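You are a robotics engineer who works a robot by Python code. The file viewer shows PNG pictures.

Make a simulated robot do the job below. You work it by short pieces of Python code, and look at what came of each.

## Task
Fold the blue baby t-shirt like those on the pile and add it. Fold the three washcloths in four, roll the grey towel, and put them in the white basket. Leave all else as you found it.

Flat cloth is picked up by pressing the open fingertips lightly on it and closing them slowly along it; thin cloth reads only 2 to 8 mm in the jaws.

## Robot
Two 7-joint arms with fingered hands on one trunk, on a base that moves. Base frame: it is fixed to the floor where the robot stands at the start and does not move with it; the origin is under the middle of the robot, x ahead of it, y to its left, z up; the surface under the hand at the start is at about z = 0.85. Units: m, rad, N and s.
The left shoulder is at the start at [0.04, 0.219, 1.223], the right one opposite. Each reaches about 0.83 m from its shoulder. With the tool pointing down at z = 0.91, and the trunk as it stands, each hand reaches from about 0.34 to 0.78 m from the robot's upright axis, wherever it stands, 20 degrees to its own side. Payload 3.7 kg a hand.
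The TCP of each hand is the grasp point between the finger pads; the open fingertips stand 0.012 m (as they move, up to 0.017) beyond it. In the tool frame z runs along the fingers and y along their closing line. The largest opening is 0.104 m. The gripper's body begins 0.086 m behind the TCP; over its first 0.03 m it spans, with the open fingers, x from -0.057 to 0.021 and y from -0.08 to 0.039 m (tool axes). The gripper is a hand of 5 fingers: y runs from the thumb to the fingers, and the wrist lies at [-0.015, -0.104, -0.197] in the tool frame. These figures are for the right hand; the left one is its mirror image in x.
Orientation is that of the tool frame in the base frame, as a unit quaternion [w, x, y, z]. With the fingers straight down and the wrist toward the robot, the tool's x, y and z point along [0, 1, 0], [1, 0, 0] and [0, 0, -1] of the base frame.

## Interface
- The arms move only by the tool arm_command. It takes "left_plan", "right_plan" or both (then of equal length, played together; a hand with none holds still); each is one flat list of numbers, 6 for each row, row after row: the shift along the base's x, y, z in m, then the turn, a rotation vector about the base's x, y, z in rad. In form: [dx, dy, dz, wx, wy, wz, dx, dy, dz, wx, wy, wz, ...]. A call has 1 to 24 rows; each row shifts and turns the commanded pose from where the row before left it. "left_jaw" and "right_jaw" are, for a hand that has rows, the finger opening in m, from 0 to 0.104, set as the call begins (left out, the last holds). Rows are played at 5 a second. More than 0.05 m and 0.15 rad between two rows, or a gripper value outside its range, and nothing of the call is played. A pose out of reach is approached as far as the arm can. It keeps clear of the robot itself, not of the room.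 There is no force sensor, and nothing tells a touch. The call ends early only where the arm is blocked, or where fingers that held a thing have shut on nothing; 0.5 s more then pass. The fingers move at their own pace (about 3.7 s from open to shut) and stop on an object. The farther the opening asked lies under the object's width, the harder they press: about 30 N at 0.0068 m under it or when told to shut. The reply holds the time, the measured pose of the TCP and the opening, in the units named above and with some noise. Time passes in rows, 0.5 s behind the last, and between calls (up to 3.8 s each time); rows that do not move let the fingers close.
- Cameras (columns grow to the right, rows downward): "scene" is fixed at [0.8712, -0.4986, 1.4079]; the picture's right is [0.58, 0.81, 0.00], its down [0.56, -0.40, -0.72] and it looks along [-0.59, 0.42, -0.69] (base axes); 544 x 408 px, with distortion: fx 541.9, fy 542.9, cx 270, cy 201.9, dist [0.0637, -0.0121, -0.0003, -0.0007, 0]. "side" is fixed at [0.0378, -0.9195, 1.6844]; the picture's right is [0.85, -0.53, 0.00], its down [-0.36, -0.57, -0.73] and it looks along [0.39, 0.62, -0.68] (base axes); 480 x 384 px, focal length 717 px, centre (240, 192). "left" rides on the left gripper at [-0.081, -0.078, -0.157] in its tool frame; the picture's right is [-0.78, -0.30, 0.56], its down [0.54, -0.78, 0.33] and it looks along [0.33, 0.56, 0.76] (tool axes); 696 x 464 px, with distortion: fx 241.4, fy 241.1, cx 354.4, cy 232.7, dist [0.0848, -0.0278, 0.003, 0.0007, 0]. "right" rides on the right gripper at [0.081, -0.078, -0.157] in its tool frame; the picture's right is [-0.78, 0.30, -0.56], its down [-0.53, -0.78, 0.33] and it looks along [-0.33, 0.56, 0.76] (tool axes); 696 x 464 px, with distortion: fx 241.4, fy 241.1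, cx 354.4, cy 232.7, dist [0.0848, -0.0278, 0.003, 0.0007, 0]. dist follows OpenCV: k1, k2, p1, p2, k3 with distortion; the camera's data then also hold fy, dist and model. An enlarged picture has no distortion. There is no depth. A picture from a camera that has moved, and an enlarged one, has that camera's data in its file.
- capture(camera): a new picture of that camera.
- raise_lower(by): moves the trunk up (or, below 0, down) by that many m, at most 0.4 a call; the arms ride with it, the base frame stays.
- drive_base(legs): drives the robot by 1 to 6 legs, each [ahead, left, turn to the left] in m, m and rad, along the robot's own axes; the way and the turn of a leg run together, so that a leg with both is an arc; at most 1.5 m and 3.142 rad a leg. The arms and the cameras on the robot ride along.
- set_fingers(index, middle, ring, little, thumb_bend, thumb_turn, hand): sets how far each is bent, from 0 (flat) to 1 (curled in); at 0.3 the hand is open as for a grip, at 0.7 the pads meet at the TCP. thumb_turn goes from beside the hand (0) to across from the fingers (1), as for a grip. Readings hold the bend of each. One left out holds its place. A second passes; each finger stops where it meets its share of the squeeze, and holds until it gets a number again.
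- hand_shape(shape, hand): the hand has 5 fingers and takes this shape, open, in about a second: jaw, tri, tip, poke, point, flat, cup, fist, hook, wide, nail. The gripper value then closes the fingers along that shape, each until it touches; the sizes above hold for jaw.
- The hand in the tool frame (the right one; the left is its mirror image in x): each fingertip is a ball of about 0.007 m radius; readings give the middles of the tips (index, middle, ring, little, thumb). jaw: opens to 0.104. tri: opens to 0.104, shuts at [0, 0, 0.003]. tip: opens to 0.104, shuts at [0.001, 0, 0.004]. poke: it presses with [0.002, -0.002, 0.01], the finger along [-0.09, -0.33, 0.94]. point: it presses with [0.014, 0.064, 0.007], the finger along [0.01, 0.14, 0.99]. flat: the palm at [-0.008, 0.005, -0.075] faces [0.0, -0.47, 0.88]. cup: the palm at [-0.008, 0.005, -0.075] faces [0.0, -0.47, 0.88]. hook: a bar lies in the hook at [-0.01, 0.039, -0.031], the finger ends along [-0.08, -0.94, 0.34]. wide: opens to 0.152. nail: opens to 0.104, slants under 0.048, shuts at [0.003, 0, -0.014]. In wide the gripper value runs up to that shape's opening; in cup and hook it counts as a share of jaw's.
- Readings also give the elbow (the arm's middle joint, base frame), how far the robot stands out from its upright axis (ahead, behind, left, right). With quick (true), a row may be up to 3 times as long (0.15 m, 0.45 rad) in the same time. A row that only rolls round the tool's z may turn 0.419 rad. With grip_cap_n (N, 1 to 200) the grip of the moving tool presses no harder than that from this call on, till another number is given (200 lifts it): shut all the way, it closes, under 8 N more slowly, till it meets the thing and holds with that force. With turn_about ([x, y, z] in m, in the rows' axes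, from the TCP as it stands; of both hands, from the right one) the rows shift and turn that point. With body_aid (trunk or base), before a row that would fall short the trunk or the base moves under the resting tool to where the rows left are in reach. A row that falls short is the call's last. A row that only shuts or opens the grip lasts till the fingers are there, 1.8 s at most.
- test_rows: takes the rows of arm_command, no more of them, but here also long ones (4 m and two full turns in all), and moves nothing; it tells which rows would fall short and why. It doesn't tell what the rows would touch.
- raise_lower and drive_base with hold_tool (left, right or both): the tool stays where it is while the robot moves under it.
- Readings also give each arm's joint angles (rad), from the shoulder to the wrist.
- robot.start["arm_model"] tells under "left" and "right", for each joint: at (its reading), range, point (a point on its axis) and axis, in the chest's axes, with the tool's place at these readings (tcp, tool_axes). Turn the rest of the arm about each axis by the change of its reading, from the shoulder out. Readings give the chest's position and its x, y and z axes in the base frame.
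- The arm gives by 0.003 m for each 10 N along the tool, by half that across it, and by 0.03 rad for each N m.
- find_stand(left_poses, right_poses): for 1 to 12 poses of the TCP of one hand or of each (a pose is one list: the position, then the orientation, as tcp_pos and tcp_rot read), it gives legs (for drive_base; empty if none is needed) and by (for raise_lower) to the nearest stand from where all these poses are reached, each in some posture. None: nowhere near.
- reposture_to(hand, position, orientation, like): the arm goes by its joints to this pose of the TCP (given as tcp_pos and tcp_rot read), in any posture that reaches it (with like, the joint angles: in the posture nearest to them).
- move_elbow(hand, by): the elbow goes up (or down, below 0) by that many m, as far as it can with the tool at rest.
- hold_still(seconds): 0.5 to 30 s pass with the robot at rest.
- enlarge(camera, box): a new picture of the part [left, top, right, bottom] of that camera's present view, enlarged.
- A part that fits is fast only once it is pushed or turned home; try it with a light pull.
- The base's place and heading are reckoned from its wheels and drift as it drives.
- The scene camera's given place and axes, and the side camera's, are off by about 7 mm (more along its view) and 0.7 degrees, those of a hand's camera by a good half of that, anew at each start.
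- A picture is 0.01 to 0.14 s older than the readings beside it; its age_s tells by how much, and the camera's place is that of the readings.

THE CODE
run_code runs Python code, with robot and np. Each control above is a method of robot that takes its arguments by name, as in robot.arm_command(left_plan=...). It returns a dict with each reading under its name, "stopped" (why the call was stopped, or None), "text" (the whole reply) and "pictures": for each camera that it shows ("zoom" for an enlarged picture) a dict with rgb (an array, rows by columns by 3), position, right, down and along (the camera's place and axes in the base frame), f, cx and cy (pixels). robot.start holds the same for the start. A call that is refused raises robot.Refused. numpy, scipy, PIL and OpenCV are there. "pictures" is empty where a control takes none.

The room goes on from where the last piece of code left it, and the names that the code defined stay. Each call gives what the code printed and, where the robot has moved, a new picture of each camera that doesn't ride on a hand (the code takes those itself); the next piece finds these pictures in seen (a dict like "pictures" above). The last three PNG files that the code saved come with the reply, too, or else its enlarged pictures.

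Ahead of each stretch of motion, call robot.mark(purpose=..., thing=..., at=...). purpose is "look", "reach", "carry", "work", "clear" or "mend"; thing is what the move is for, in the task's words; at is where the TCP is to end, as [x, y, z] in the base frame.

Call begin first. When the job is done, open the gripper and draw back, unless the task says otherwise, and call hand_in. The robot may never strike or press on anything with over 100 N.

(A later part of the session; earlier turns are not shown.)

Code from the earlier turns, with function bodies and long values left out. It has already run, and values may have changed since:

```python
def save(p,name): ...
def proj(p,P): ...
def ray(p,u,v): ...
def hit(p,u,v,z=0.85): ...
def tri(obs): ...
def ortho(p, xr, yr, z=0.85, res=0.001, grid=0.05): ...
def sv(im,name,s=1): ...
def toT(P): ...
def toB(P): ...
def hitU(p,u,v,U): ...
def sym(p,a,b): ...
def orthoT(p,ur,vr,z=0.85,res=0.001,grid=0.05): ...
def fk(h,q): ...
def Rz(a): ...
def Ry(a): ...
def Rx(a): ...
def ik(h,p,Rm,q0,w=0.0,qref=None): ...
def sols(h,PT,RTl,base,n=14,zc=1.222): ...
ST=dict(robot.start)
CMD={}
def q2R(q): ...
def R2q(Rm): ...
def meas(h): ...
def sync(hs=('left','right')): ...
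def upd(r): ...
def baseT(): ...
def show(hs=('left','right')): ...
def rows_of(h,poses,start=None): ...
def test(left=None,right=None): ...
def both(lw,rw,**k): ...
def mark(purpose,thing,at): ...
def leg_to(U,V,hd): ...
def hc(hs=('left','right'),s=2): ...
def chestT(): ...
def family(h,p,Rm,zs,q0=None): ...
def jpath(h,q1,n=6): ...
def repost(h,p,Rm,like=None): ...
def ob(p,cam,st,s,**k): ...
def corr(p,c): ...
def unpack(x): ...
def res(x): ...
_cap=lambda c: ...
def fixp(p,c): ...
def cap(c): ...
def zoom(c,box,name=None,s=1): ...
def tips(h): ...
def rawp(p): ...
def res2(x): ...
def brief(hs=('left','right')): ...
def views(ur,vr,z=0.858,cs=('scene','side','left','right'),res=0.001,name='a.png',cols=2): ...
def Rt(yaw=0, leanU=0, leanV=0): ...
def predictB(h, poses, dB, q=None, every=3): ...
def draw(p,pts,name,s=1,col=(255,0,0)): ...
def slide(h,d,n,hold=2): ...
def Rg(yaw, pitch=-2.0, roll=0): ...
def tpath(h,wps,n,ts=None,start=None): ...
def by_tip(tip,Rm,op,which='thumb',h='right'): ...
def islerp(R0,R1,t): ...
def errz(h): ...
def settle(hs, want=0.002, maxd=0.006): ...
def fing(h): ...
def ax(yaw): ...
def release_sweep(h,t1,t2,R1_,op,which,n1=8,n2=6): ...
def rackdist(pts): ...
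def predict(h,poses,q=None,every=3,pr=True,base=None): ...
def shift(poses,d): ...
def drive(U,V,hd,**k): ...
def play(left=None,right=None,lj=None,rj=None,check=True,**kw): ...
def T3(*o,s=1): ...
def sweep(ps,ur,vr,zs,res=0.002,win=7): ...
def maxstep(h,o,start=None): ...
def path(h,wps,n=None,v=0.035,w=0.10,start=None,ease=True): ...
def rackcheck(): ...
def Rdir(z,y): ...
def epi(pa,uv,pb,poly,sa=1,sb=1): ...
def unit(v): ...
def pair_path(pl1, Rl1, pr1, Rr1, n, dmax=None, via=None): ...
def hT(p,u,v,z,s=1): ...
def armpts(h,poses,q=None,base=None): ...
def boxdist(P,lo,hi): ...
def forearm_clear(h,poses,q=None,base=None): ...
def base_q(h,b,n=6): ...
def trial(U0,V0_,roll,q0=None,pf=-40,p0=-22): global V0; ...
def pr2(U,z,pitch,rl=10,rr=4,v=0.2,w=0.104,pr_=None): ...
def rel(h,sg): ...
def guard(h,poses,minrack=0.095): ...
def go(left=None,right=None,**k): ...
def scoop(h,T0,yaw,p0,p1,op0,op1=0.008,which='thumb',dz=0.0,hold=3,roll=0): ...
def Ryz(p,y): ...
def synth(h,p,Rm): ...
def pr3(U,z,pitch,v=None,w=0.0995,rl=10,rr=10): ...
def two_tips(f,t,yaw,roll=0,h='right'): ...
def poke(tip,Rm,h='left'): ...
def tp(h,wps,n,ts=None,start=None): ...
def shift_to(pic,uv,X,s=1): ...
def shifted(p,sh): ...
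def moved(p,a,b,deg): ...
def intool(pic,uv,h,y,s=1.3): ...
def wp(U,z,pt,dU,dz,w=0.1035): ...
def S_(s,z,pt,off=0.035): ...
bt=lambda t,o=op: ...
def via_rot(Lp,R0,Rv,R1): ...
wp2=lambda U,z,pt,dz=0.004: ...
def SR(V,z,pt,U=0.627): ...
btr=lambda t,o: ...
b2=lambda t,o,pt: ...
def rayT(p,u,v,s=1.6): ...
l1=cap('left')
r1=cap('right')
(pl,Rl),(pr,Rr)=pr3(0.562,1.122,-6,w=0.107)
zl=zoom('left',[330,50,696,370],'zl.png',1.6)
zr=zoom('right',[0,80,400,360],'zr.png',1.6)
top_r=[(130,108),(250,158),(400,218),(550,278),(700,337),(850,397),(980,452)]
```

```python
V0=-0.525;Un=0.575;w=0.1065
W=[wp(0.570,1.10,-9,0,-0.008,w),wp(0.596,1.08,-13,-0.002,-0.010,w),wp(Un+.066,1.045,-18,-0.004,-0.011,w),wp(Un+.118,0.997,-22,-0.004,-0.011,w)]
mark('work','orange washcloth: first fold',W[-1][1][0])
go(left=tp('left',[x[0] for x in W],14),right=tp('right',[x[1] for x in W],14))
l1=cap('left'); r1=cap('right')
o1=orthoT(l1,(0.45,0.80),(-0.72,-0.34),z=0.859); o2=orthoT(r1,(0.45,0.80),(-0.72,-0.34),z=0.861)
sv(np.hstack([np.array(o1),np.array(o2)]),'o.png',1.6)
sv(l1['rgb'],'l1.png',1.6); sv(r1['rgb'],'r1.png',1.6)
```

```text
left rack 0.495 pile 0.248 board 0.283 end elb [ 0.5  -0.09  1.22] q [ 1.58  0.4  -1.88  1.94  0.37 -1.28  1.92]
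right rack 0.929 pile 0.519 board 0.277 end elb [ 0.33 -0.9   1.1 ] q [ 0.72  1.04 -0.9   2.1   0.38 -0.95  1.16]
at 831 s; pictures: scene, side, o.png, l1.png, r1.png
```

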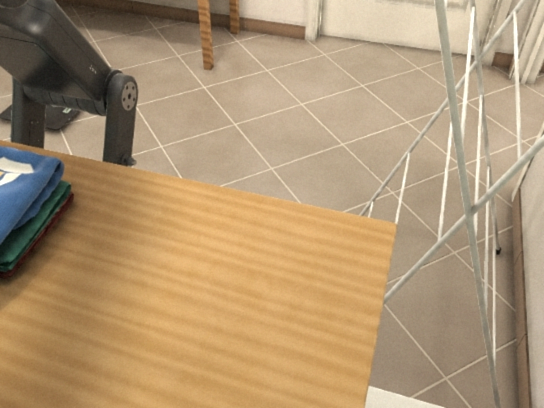

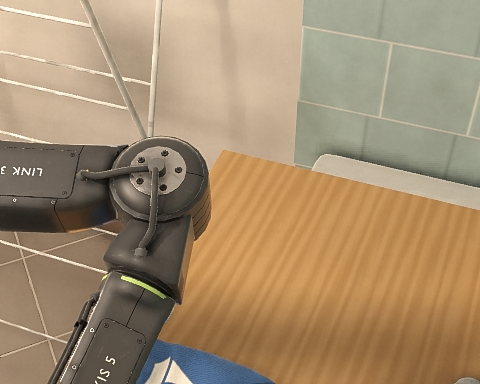

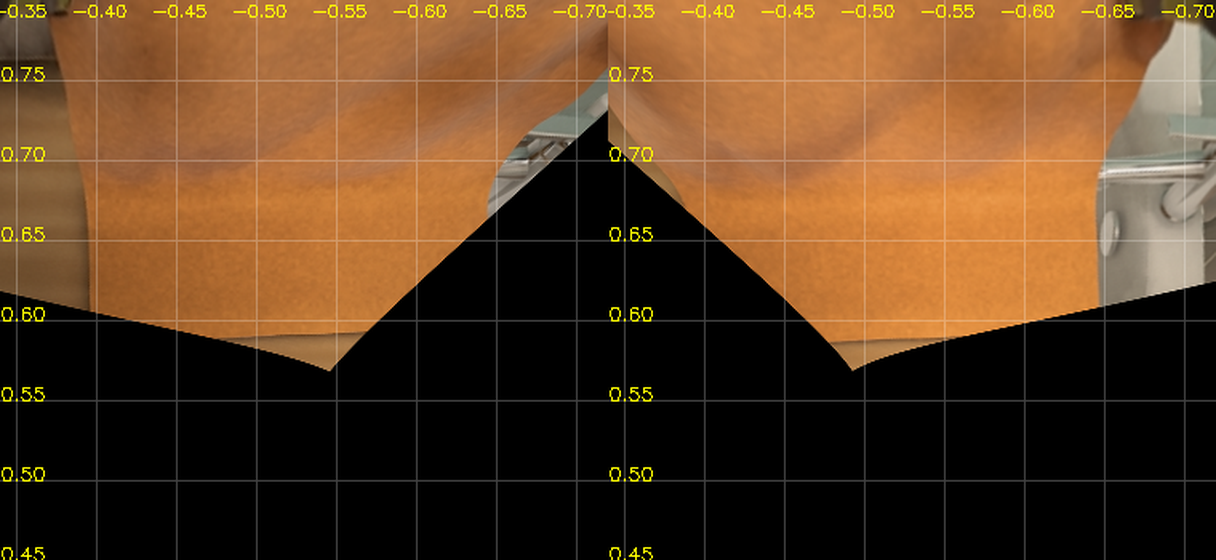

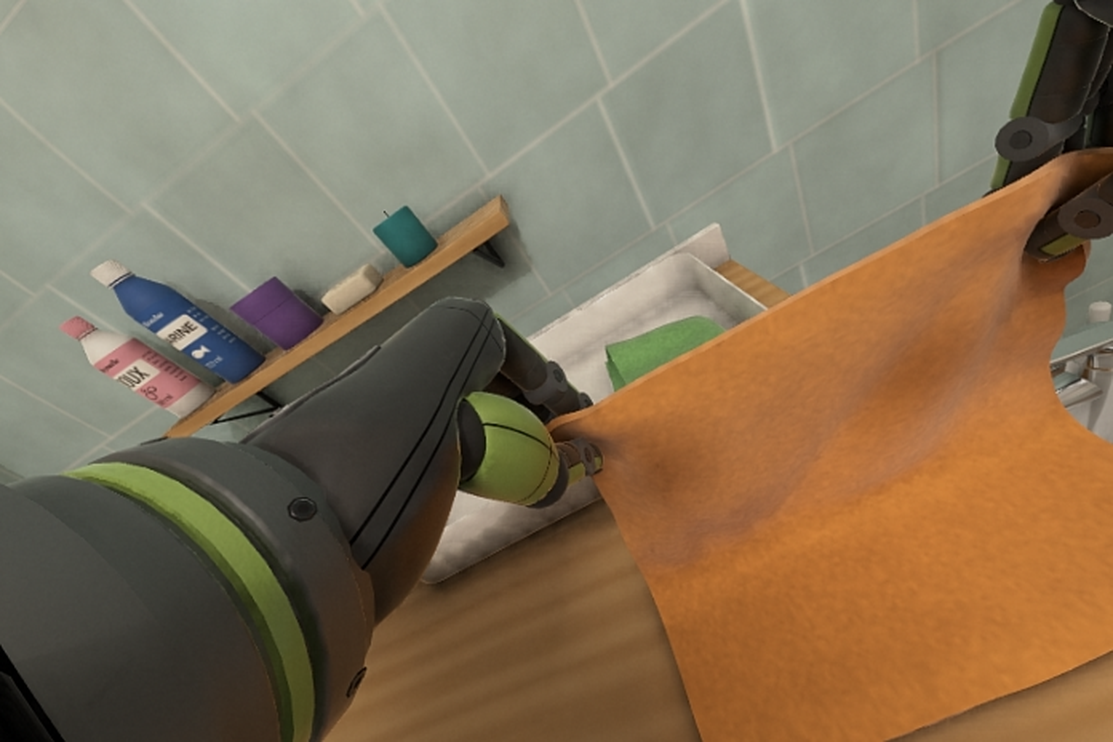

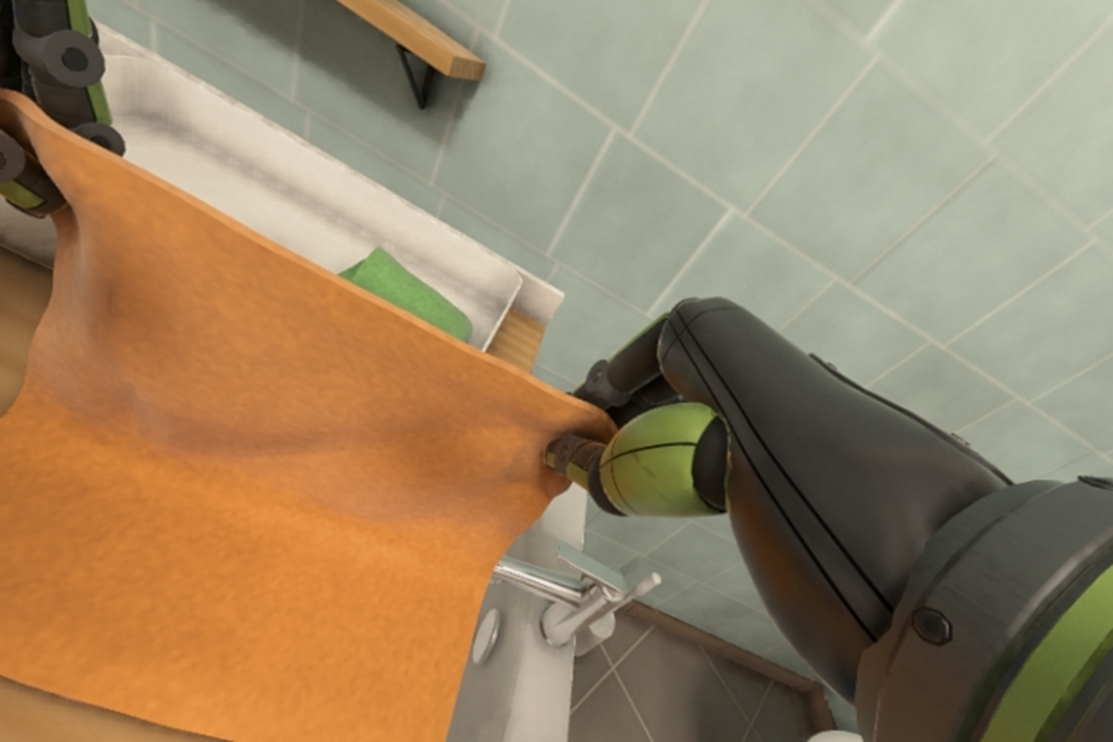

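```python
Un=0.585
W=[wp(Un+.120,0.959,-26,0.003,-0.010,w),wp(Un+.095,0.942,-30,0.010,-0.008,w),wp(Un+.055,0.914,-34,0.014,-0.004,w)]
go(left=tp('left',[x[0] for x in W],11),right=tp('right',[x[1] for x in W],11))
l1=cap('left'); r1=cap('right')
o1=orthoT(l1,(0.50,0.78),(-0.70,-0.36),z=0.859); o2=orthoT(r1,(0.50,0.78),(-0.70,-0.36),z=0.861)
sv(np.hstack([np.array(o1),np.array(o2)]),'o.png',1.9)
sv(l1['rgb'],'l1.png',1.6); sv(r1['rgb'],'r1.png',1.6)
print(meas('left')[0],meas('right')[0])
```

```text
left rack 0.510 pile 0.151 board 0.162 end elb [ 0.5  -0.11  1.14] q [ 1.32  0.33 -2.07  1.99 -0.15 -1.54  2.14]
right rack 0.929 pile 0.488 board 0.167 end elb [ 0.27 -0.89  1.05] q [ 0.29  1.01 -0.84  2.1  -0.35 -0.75  1.53]
[ 0.64  -0.418  0.913] [ 0.657 -0.632  0.911]
at 835 s; pictures: scene, side, o.png, l1.png, r1.png
```

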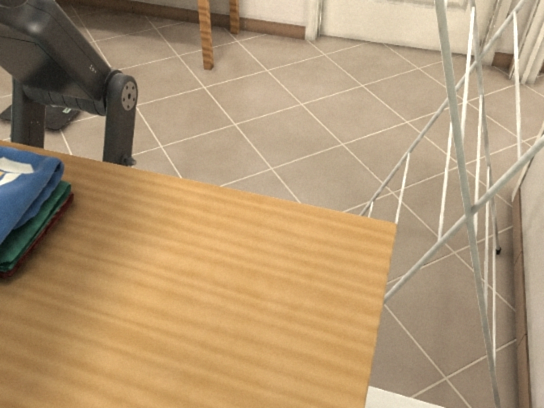

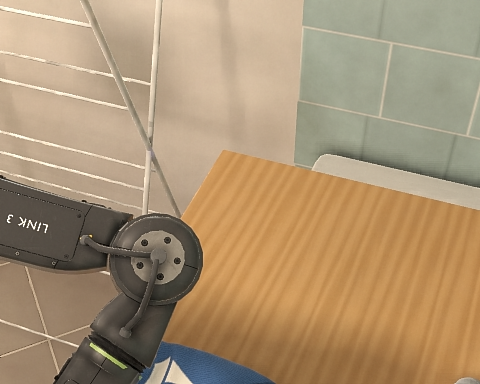

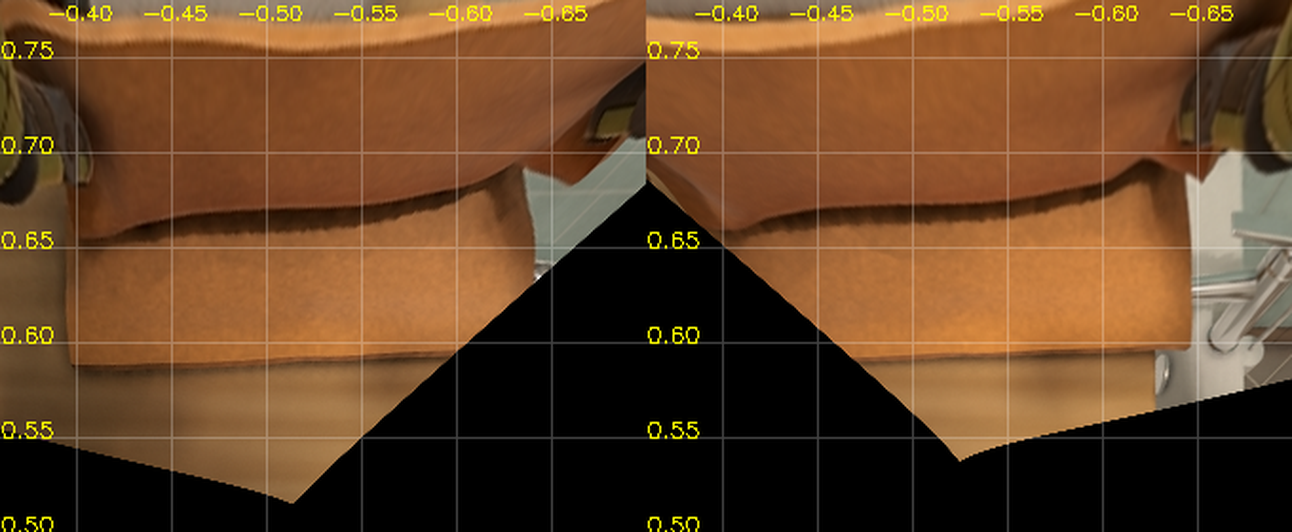

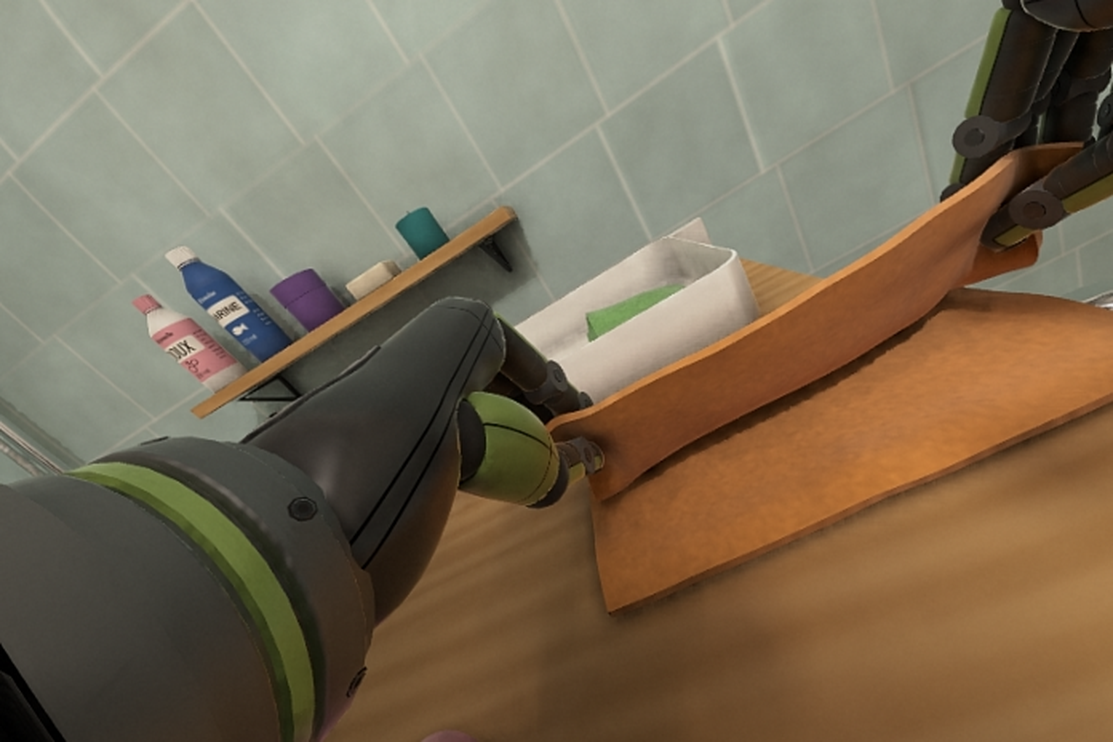

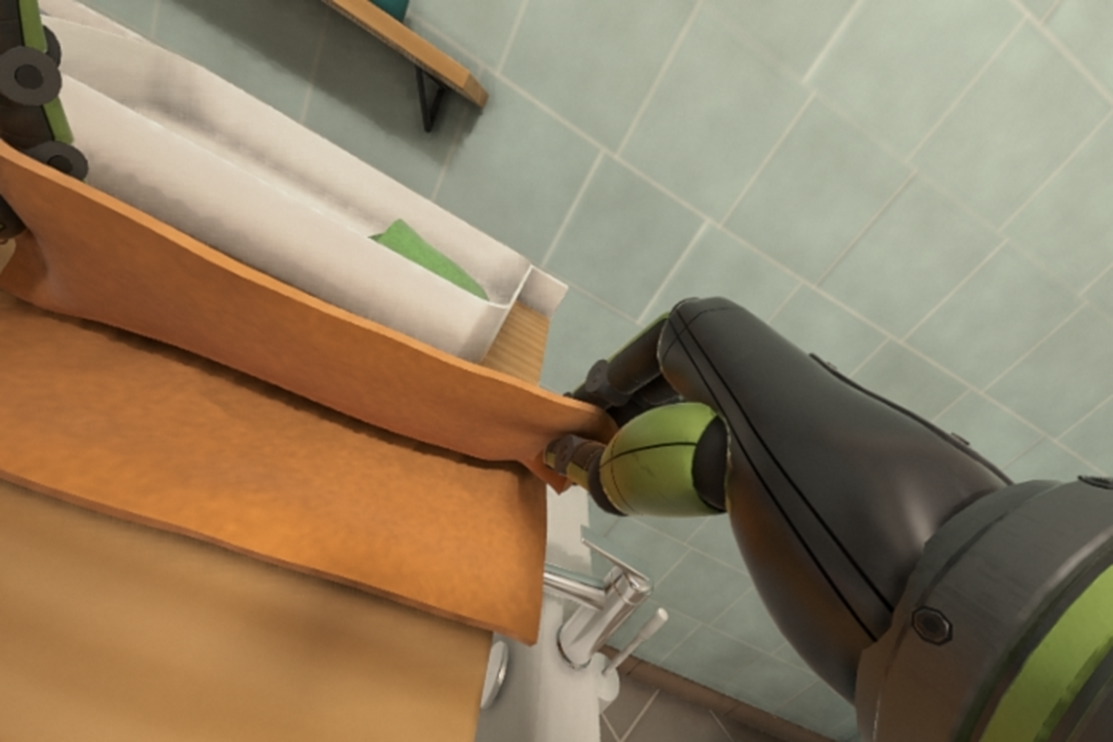

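```python
Lf=(np.array([0.621,-0.419,0.882]),Rg(0,-36,-10)); Rf=(np.array([0.646,-0.631,0.884]),Rg(0,-36,10))
go(left=path('left',[Lf],n=5),right=path('right',[Rf],n=5))
mark('clear','orange washcloth',Rf[0]+[-0.03,0,0.02])
go(left=rel('left',1),right=rel('right',-1),lj=0.03,rj=0.03)
l1=cap('left'); r1=cap('right')
sv(l1['rgb'],'l1.png',1.6); sv(r1['rgb'],'r1.png',1.6)
print(meas('left')[0],meas('right')[0])
```

```text
left rack 0.516 pile 0.122 board 0.123 end elb [ 0.49 -0.12  1.11] q [ 1.23  0.3  -2.13  1.95 -0.27 -1.59  2.18]
right rack 0.929 pile 0.483 board 0.136 end elb [ 0.25 -0.89  1.04] q [ 0.18  0.98 -0.82  2.05 -0.55 -0.7   1.64]
left rack 0.516 pile 0.123 board 0.124 end elb [ 0.49 -0.11  1.11] q [ 1.24  0.32 -2.14  2.08 -0.28 -1.7   2.16]
right rack 0.929 pile 0.483 board 0.137 end elb [ 0.23 -0.91  1.06] q [ 0.09  1.07 -0.78  2.18 -0.57 -0.75  1.68]
[ 0.592 -0.41   0.9  ] [ 0.616 -0.639  0.903]
at 839 s; pictures: scene, side, l1.png, r1.png
```

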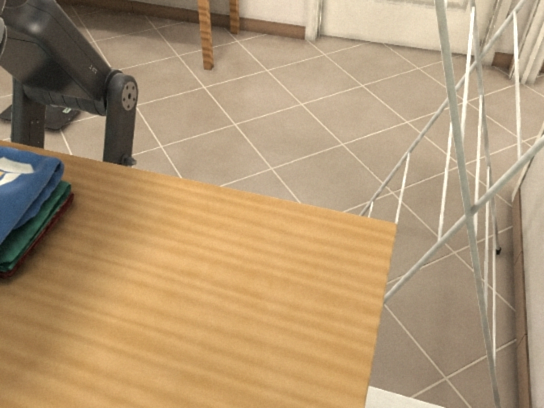

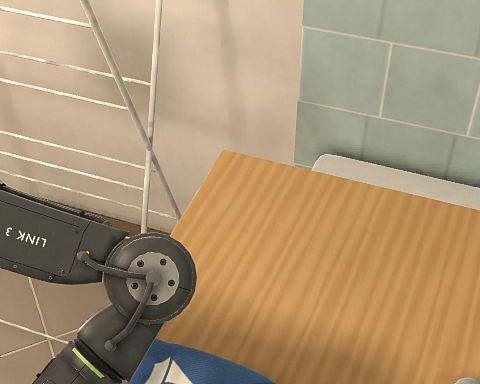

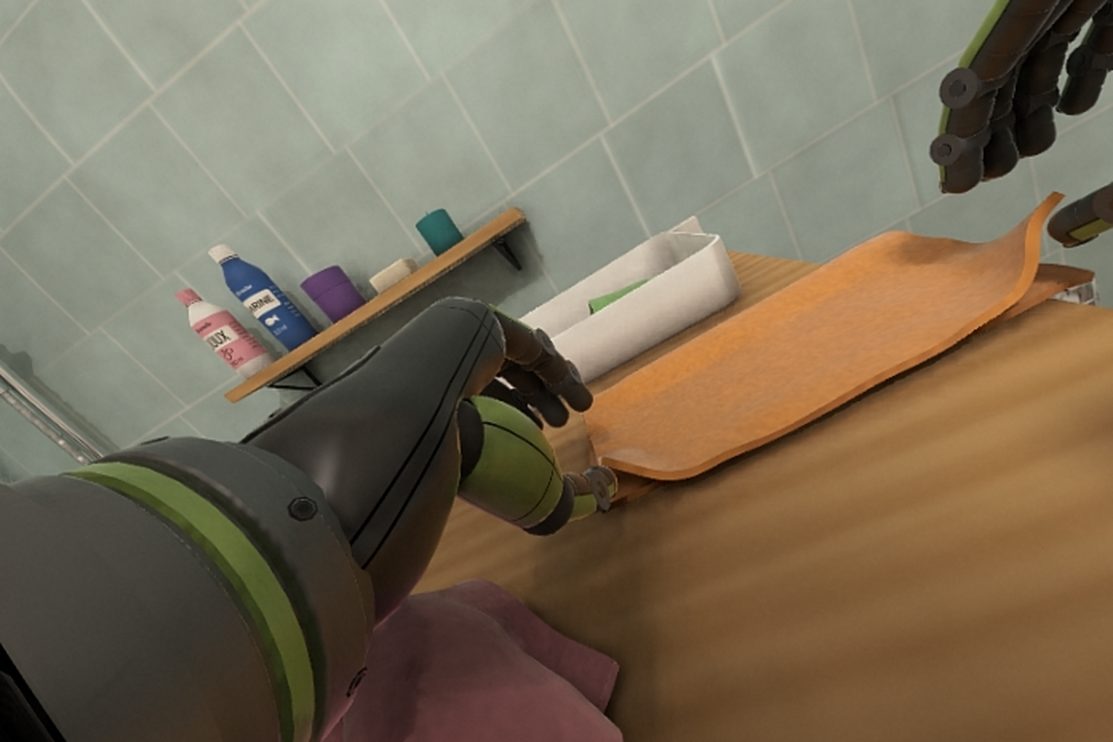

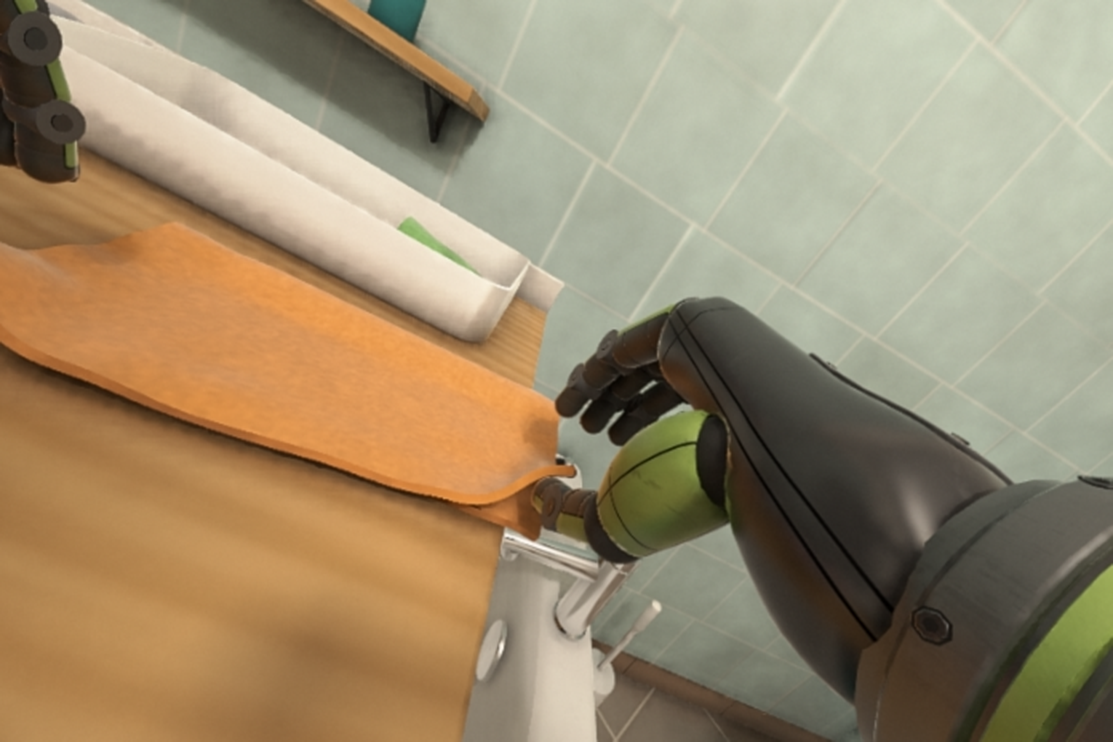

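```python
RW=[([0.598,-0.648,0.905],Rg(2,-33,9)),([0.598,-0.678,0.925],Rg(16,-17,5)),([0.628,-0.70,0.925],Rg(48,-8)),([0.635,-0.695,0.90],Rg(78,-18)),by_tip([0.636,-0.682,0.851],Rg(91,-37),0.047)]
LW=[([0.576,-0.405,0.906],Rg(0,-34,-10)),([0.578,-0.385,0.945],Rg(-4,-24,-11)),([0.62,-0.335,0.995],Rg(-20,-12,-14)),([0.66,-0.30,1.01],Rg(-35,-8,-15))]
Rp=tp('right',RW,22,ts=[1,2.2,3.4,4.6,5.8]); Lp=tp('left',LW,len(Rp),ts=[1,2.2,3.8,5.8])
print(len(Rp),len(Lp)); print(test(left=Lp,right=Rp)); predict('right',Rp,every=4); guard('left',Lp)
```

```text
28 28
Traceback (most recent call last):
  File "code350", line 4, in <module>
    print(len(Rp),len(Lp)); print(test(left=Lp,right=Rp)); predict('right',Rp,every=4); guard('left',Lp)
                                  ~~~~^^^^^^^^^^^^^^^^^^
  File "code9", line 48, in test
    t=robot.test_rows(**a)['text'];return '\n'.join(l for l in t.split('\n') if 'fingertips at the last' not in l)
      ~~~~~~~~~~~~~~~^^^^^
Refused: plan must be a list of 6 to 144 entries
at 839 s; pictures: none, as the robot has not moved
```

```python
def test2(**P):
    n=max(len(v) for v in P.values());k=int(np.ceil(n/24))
    return test(**{h:(v[k-1::k]+([v[-1]] if len(v)%k else []))[-24:] for h,v in P.items()})
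print(test2(left=Lp,right=Rp)); predict('right',Rp,every=4); guard('left',Lp); print(ST['right_joint angles'],toT(ST['right_elbow']))
print(robot.start['arm_model']['right'])
```

```text
every row is in reach
0 [ 0.613 -0.639  0.902] elb [ 0.23  -0.906  1.063] q [ 0.08  1.08 -0.77  2.19 -0.57 -0.75  1.68] e 0.0000
4 [ 0.599 -0.645  0.904] elb [ 0.227 -0.916  1.081] q [ 0.06  1.14 -0.76  2.23 -0.53 -0.75  1.68] e 0.0000
8 [ 0.598 -0.664  0.917] elb [ 0.242 -0.935  1.134] q [ 0.26  1.31 -0.83  2.25 -0.07 -0.65  1.44] e 0.0000
12 [ 0.606 -0.689  0.925] elb [ 0.257 -0.942  1.17 ] q [ 0.64  1.39 -1.02  2.09  0.9  -0.48  0.48] e 0.0001
16 [ 0.63  -0.7    0.923] elb [ 0.297 -0.925  1.141] q [ 0.75  1.22 -0.95  1.72  1.82 -0.81 -0.75] e 0.0000
20 [ 0.635 -0.695  0.9  ] elb [ 0.329 -0.897  1.099] q [ 0.71  1.03 -0.84  1.37  2.14 -1.16 -1.42] e 0.0000
24 [ 0.636 -0.677  0.883] elb [ 0.356 -0.865  1.07 ] q [ 0.72  0.87 -0.81  1.09  2.26 -1.39 -1.71] e 0.0000
27 [ 0.636 -0.659  0.872] elb [ 0.374 -0.839  1.053] q [ 0.73  0.75 -0.79  0.9   2.33 -1.53 -1.83] e 0.0000
right rack 0.929 worst err 0.0001 lowest elbow over board 1.05 end elb [ 0.374 -0.839  1.053] q [ 0.73  0.75 -0.79  0.9   2.33 -1.53 -1.83]
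left rack 0.397 pile 0.129 board 0.141 end elb [0.42 0.02 1.32] q [ 2.03  0.78 -2.34  1.87  1.75 -0.25  0.39]
[0.086, 1.072, -0.766, 2.187, -0.565, -0.754, 1.674] [ 0.231 -0.906  1.061]
{'at': [0.56112, 2.08357, -0.95958, 2.1937, 1.46293, -0.44785, 0.44436], 'range': [[-1.15192, 2.96706], [-0.40143, 2.56563], [-2.56563, 2.56563], [0.03491, 2.51327], [-2.86234, 2.86234], [-2.00713, 2.00713], [-3.00197, 3.00197]], 'point': [[0.0386, -0.1481, 0.0009], [0.0386, -0.2166, 0.0011], [0.0138, -0.2995, 0.0408], [-0.027, -0.5008, 0.1274], [0.0591, -0.5027, 0.0853], [0.2295, -0.4667, -0.0112], [0.2626, -0.4668, -0.0551]], 'axis': [[0.0, -1.0, 0.0021], [-0.8461, -0.0011, -0.533], [-0.2615, -0.8705, 0.4169], [0.4264, 0.2833, 0.859], [0.8559, 0.181, -0.4845], [0.3369, -0.9058, 0.2569], [0.6016, -0.0028, -0.7988]], 'slides': [False, False, False, False, False, False, False], 'tcp': [0.334, -0.452, -0.2084], 'tool_axes': [[0.0071, 1.0, 0.0019], [1.0, -0.0071, -0.0003], [-0.0003, 0.0019, -1.0]]}
at 839 s; pictures: scene, side
```

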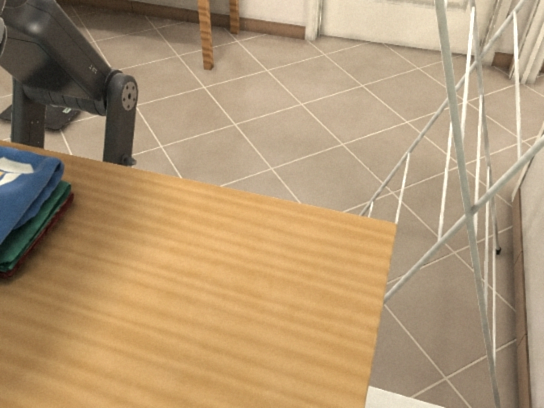

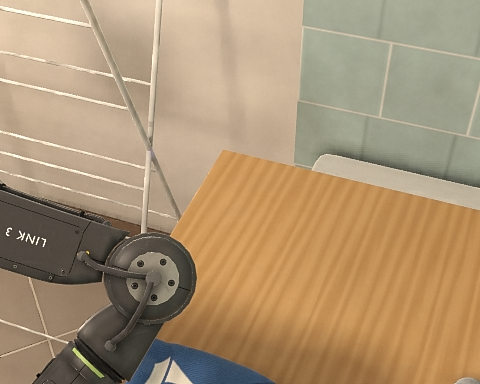

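```python
Rp=tp('right',RW,20,ts=[0.5,1.6,3.1,4.5,5.6]); Lp=tp('left',LW,len(Rp),ts=[0.5,1.6,3.4,5.6]);print(len(Rp))
mark('reach','orange washcloth: its right end',RW[-1][0])
go(left=Lp,right=Rp,rj=0.047)
l1=cap('left'); r1=cap('right')
o1=orthoT(l1,(0.52,0.78),(-0.70,-0.36),z=0.864); o2=orthoT(r1,(0.52,0.78),(-0.70,-0.36),z=0.866)
sv(np.hstack([np.array(o1),np.array(o2)]),'o.png',1.9)
zl=zoom('left',[380,150,640,380],'zl.png',1.5); zr=zoom('right',[150,170,450,400],'zr.png',1.5)
print(tips('right'))
```

```text
20
left rack 0.397 pile 0.130 board 0.144 end elb [0.42 0.02 1.32] q [ 2.04  0.78 -2.34  1.87  1.75 -0.25  0.39]
right rack 0.929 pile 0.498 board 0.161 end elb [ 0.37 -0.84  1.05] q [ 0.72  0.75 -0.78  0.9   2.32 -1.53 -1.83]
[[ 0.629 -0.632  0.888]
 [ 0.646 -0.633  0.888]
 [ 0.662 -0.634  0.892]
 [ 0.678 -0.639  0.902]
 [ 0.636 -0.682  0.852]]
at 843 s; pictures: scene, side, o.png, zl.png, zr.png
```

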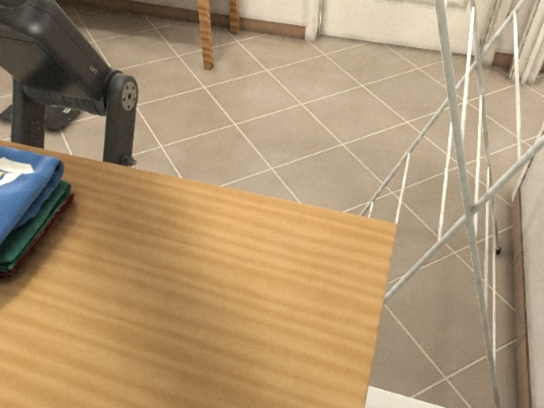

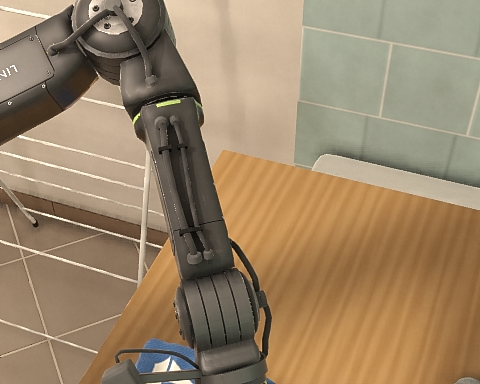

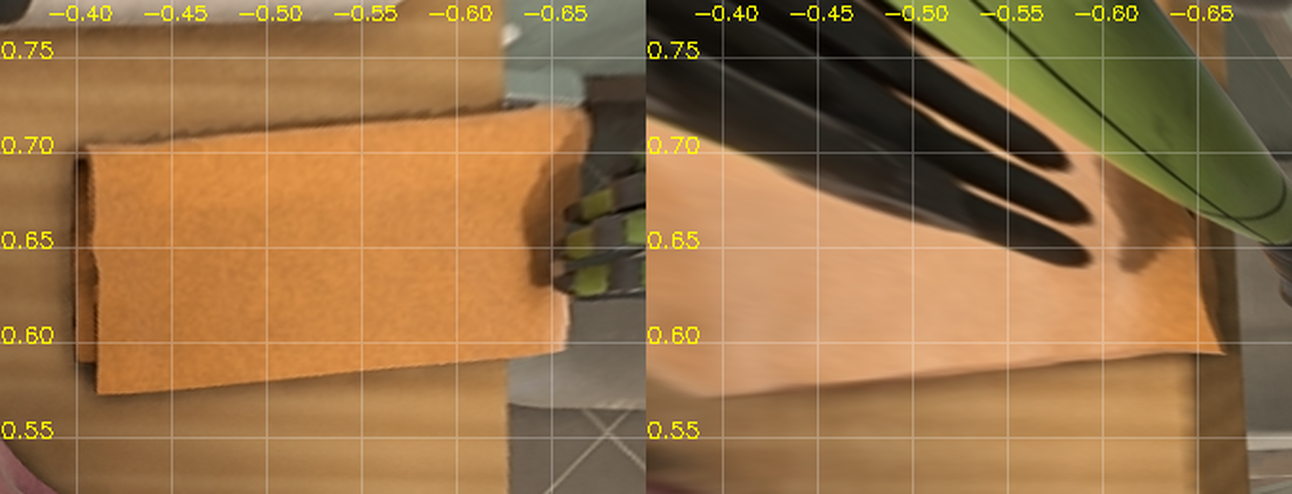

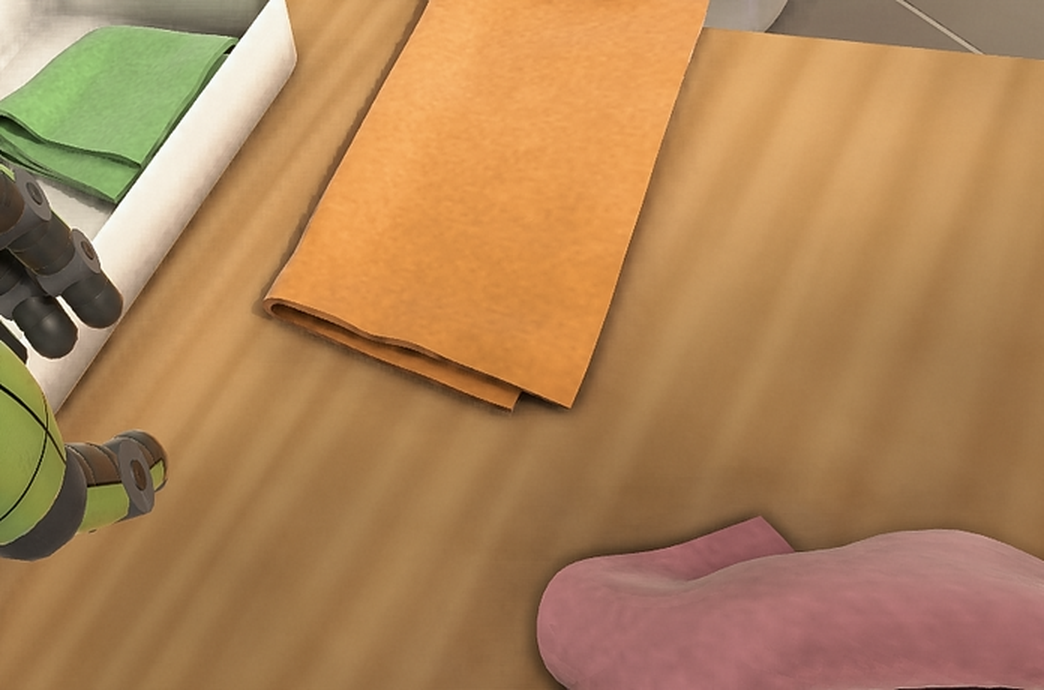

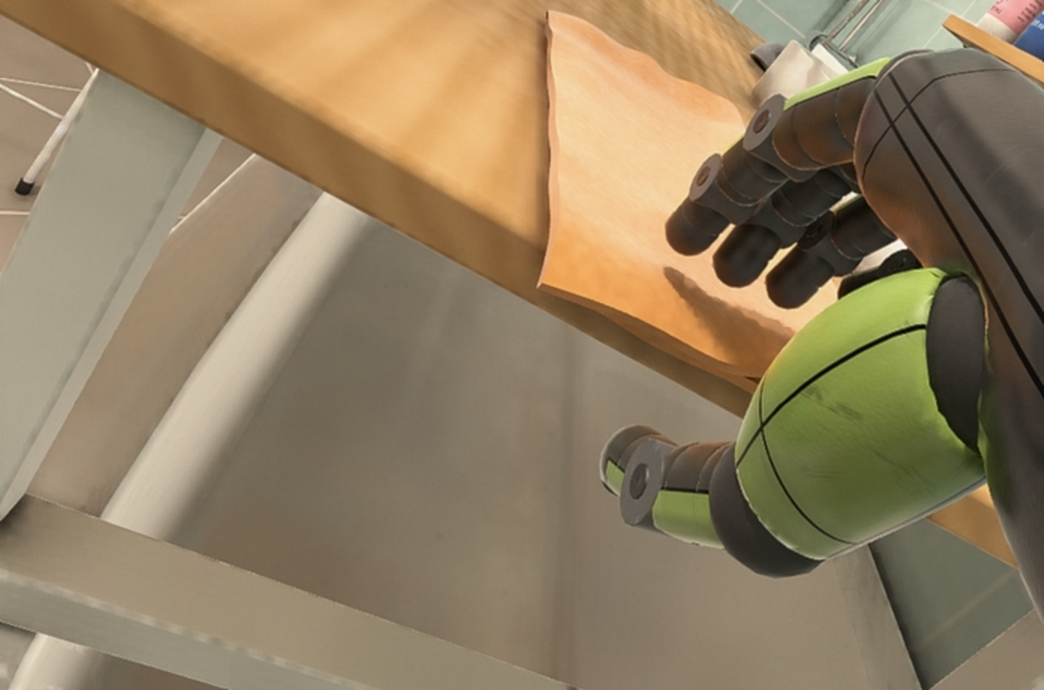

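```python
zr2=zoom('right',[280,230,400,320],'zr2.png',1.5)
zl2=zoom('left',[480,40,640,170],'zl2.png',1.5)
print(toT(zr2['position']))
```

```text
[ 0.553 -0.821  0.953]
at 843 s; pictures: zr2.png, zl2.png
```

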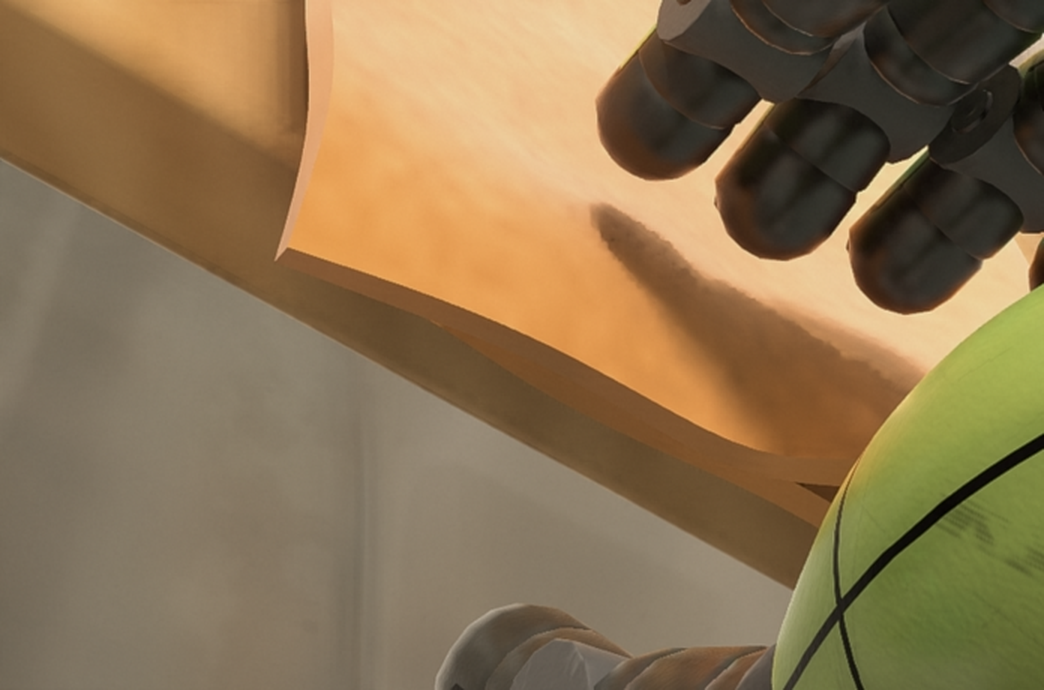

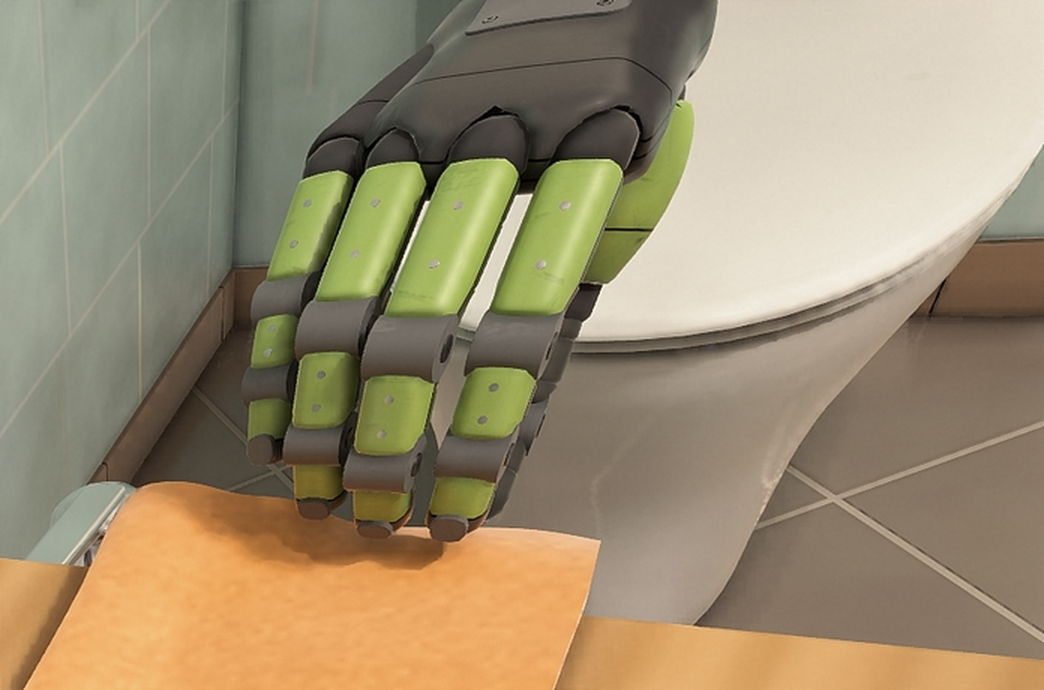

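```python
T3((zl2,598,541),(zr2,288,248),s=1.5)
for uv in [(440,325),(530,390),(620,435),(720,475),(820,525)]:
    o,d=rayT(zr2,*uv,s=1.5); print('lower',uv,[np.round(o+d*(V-o[1])/d[1],3) for V in (-0.640,-0.646,-0.652)])
for uv in [(400,283),(520,338),(650,410),(780,455)]:
    o,d=rayT(zr2,*uv,s=1.5); print('upper',uv,[np.round(o+d*(V-o[1])/d[1],3) for V in (-0.652,-0.658)])
for uv in [(60,0),(200,100),(290,160)]:
    o,d=rayT(zr2,*uv,s=1.5); print('board top edge',uv,[np.round(o+d*(V-o[1])/d[1],3) for V in (-0.626,-0.629,-0.632)])
for uv in [(100,215),(400,372),(700,535)]:
    o,d=rayT(zr2,*uv,s=1.5); print('board low edge',uv,[np.round(o+d*(V-o[1])/d[1],3) for V in (-0.629,)])
```

```text
[ 0.596 -0.657  0.863] [0.0007, 0.0007]
lower (440, 325) [array([ 0.621, -0.64 ,  0.855]), array([ 0.619, -0.646,  0.858]), array([ 0.617, -0.652,  0.862])]
lower (530, 390) [array([ 0.635, -0.64 ,  0.854]), array([ 0.632, -0.646,  0.857]), array([ 0.63 , -0.652,  0.861])]
lower (620, 435) [array([ 0.648, -0.64 ,  0.855]), array([ 0.644, -0.646,  0.858]), array([ 0.641, -0.652,  0.861])]
lower (720, 475) [array([ 0.661, -0.64 ,  0.857]), array([ 0.658, -0.646,  0.86 ]), array([ 0.654, -0.652,  0.864])]
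lower (820, 525) [array([ 0.676, -0.64 ,  0.859]), array([ 0.672, -0.646,  0.862]), array([ 0.668, -0.652,  0.865])]
upper (400, 283) [array([ 0.61 , -0.652,  0.863]), array([ 0.608, -0.658,  0.867])]
upper (520, 338) [array([ 0.625, -0.652,  0.865]), array([ 0.622, -0.658,  0.868])]
upper (650, 410) [array([ 0.642, -0.652,  0.866]), array([ 0.639, -0.658,  0.869])]
upper (780, 455) [array([ 0.658, -0.652,  0.87 ]), array([ 0.654, -0.658,  0.873])]
board top edge (60, 0) [array([ 0.567, -0.626,  0.858]), array([ 0.567, -0.629,  0.859]), array([ 0.567, -0.632,  0.861])]
board top edge (200, 100) [array([ 0.586, -0.626,  0.856]), array([ 0.586, -0.629,  0.858]), array([ 0.585, -0.632,  0.859])]
board top edge (290, 160) [array([ 0.599, -0.626,  0.856]), array([ 0.598, -0.629,  0.857]), array([ 0.598, -0.632,  0.859])]
board low edge (100, 215) [array([ 0.585, -0.629,  0.839])]
board low edge (400, 372) [array([ 0.625, -0.629,  0.841])]
board low edge (700, 535) [array([ 0.672, -0.629,  0.843])]
at 843 s; pictures: none, as the robot has not moved
```

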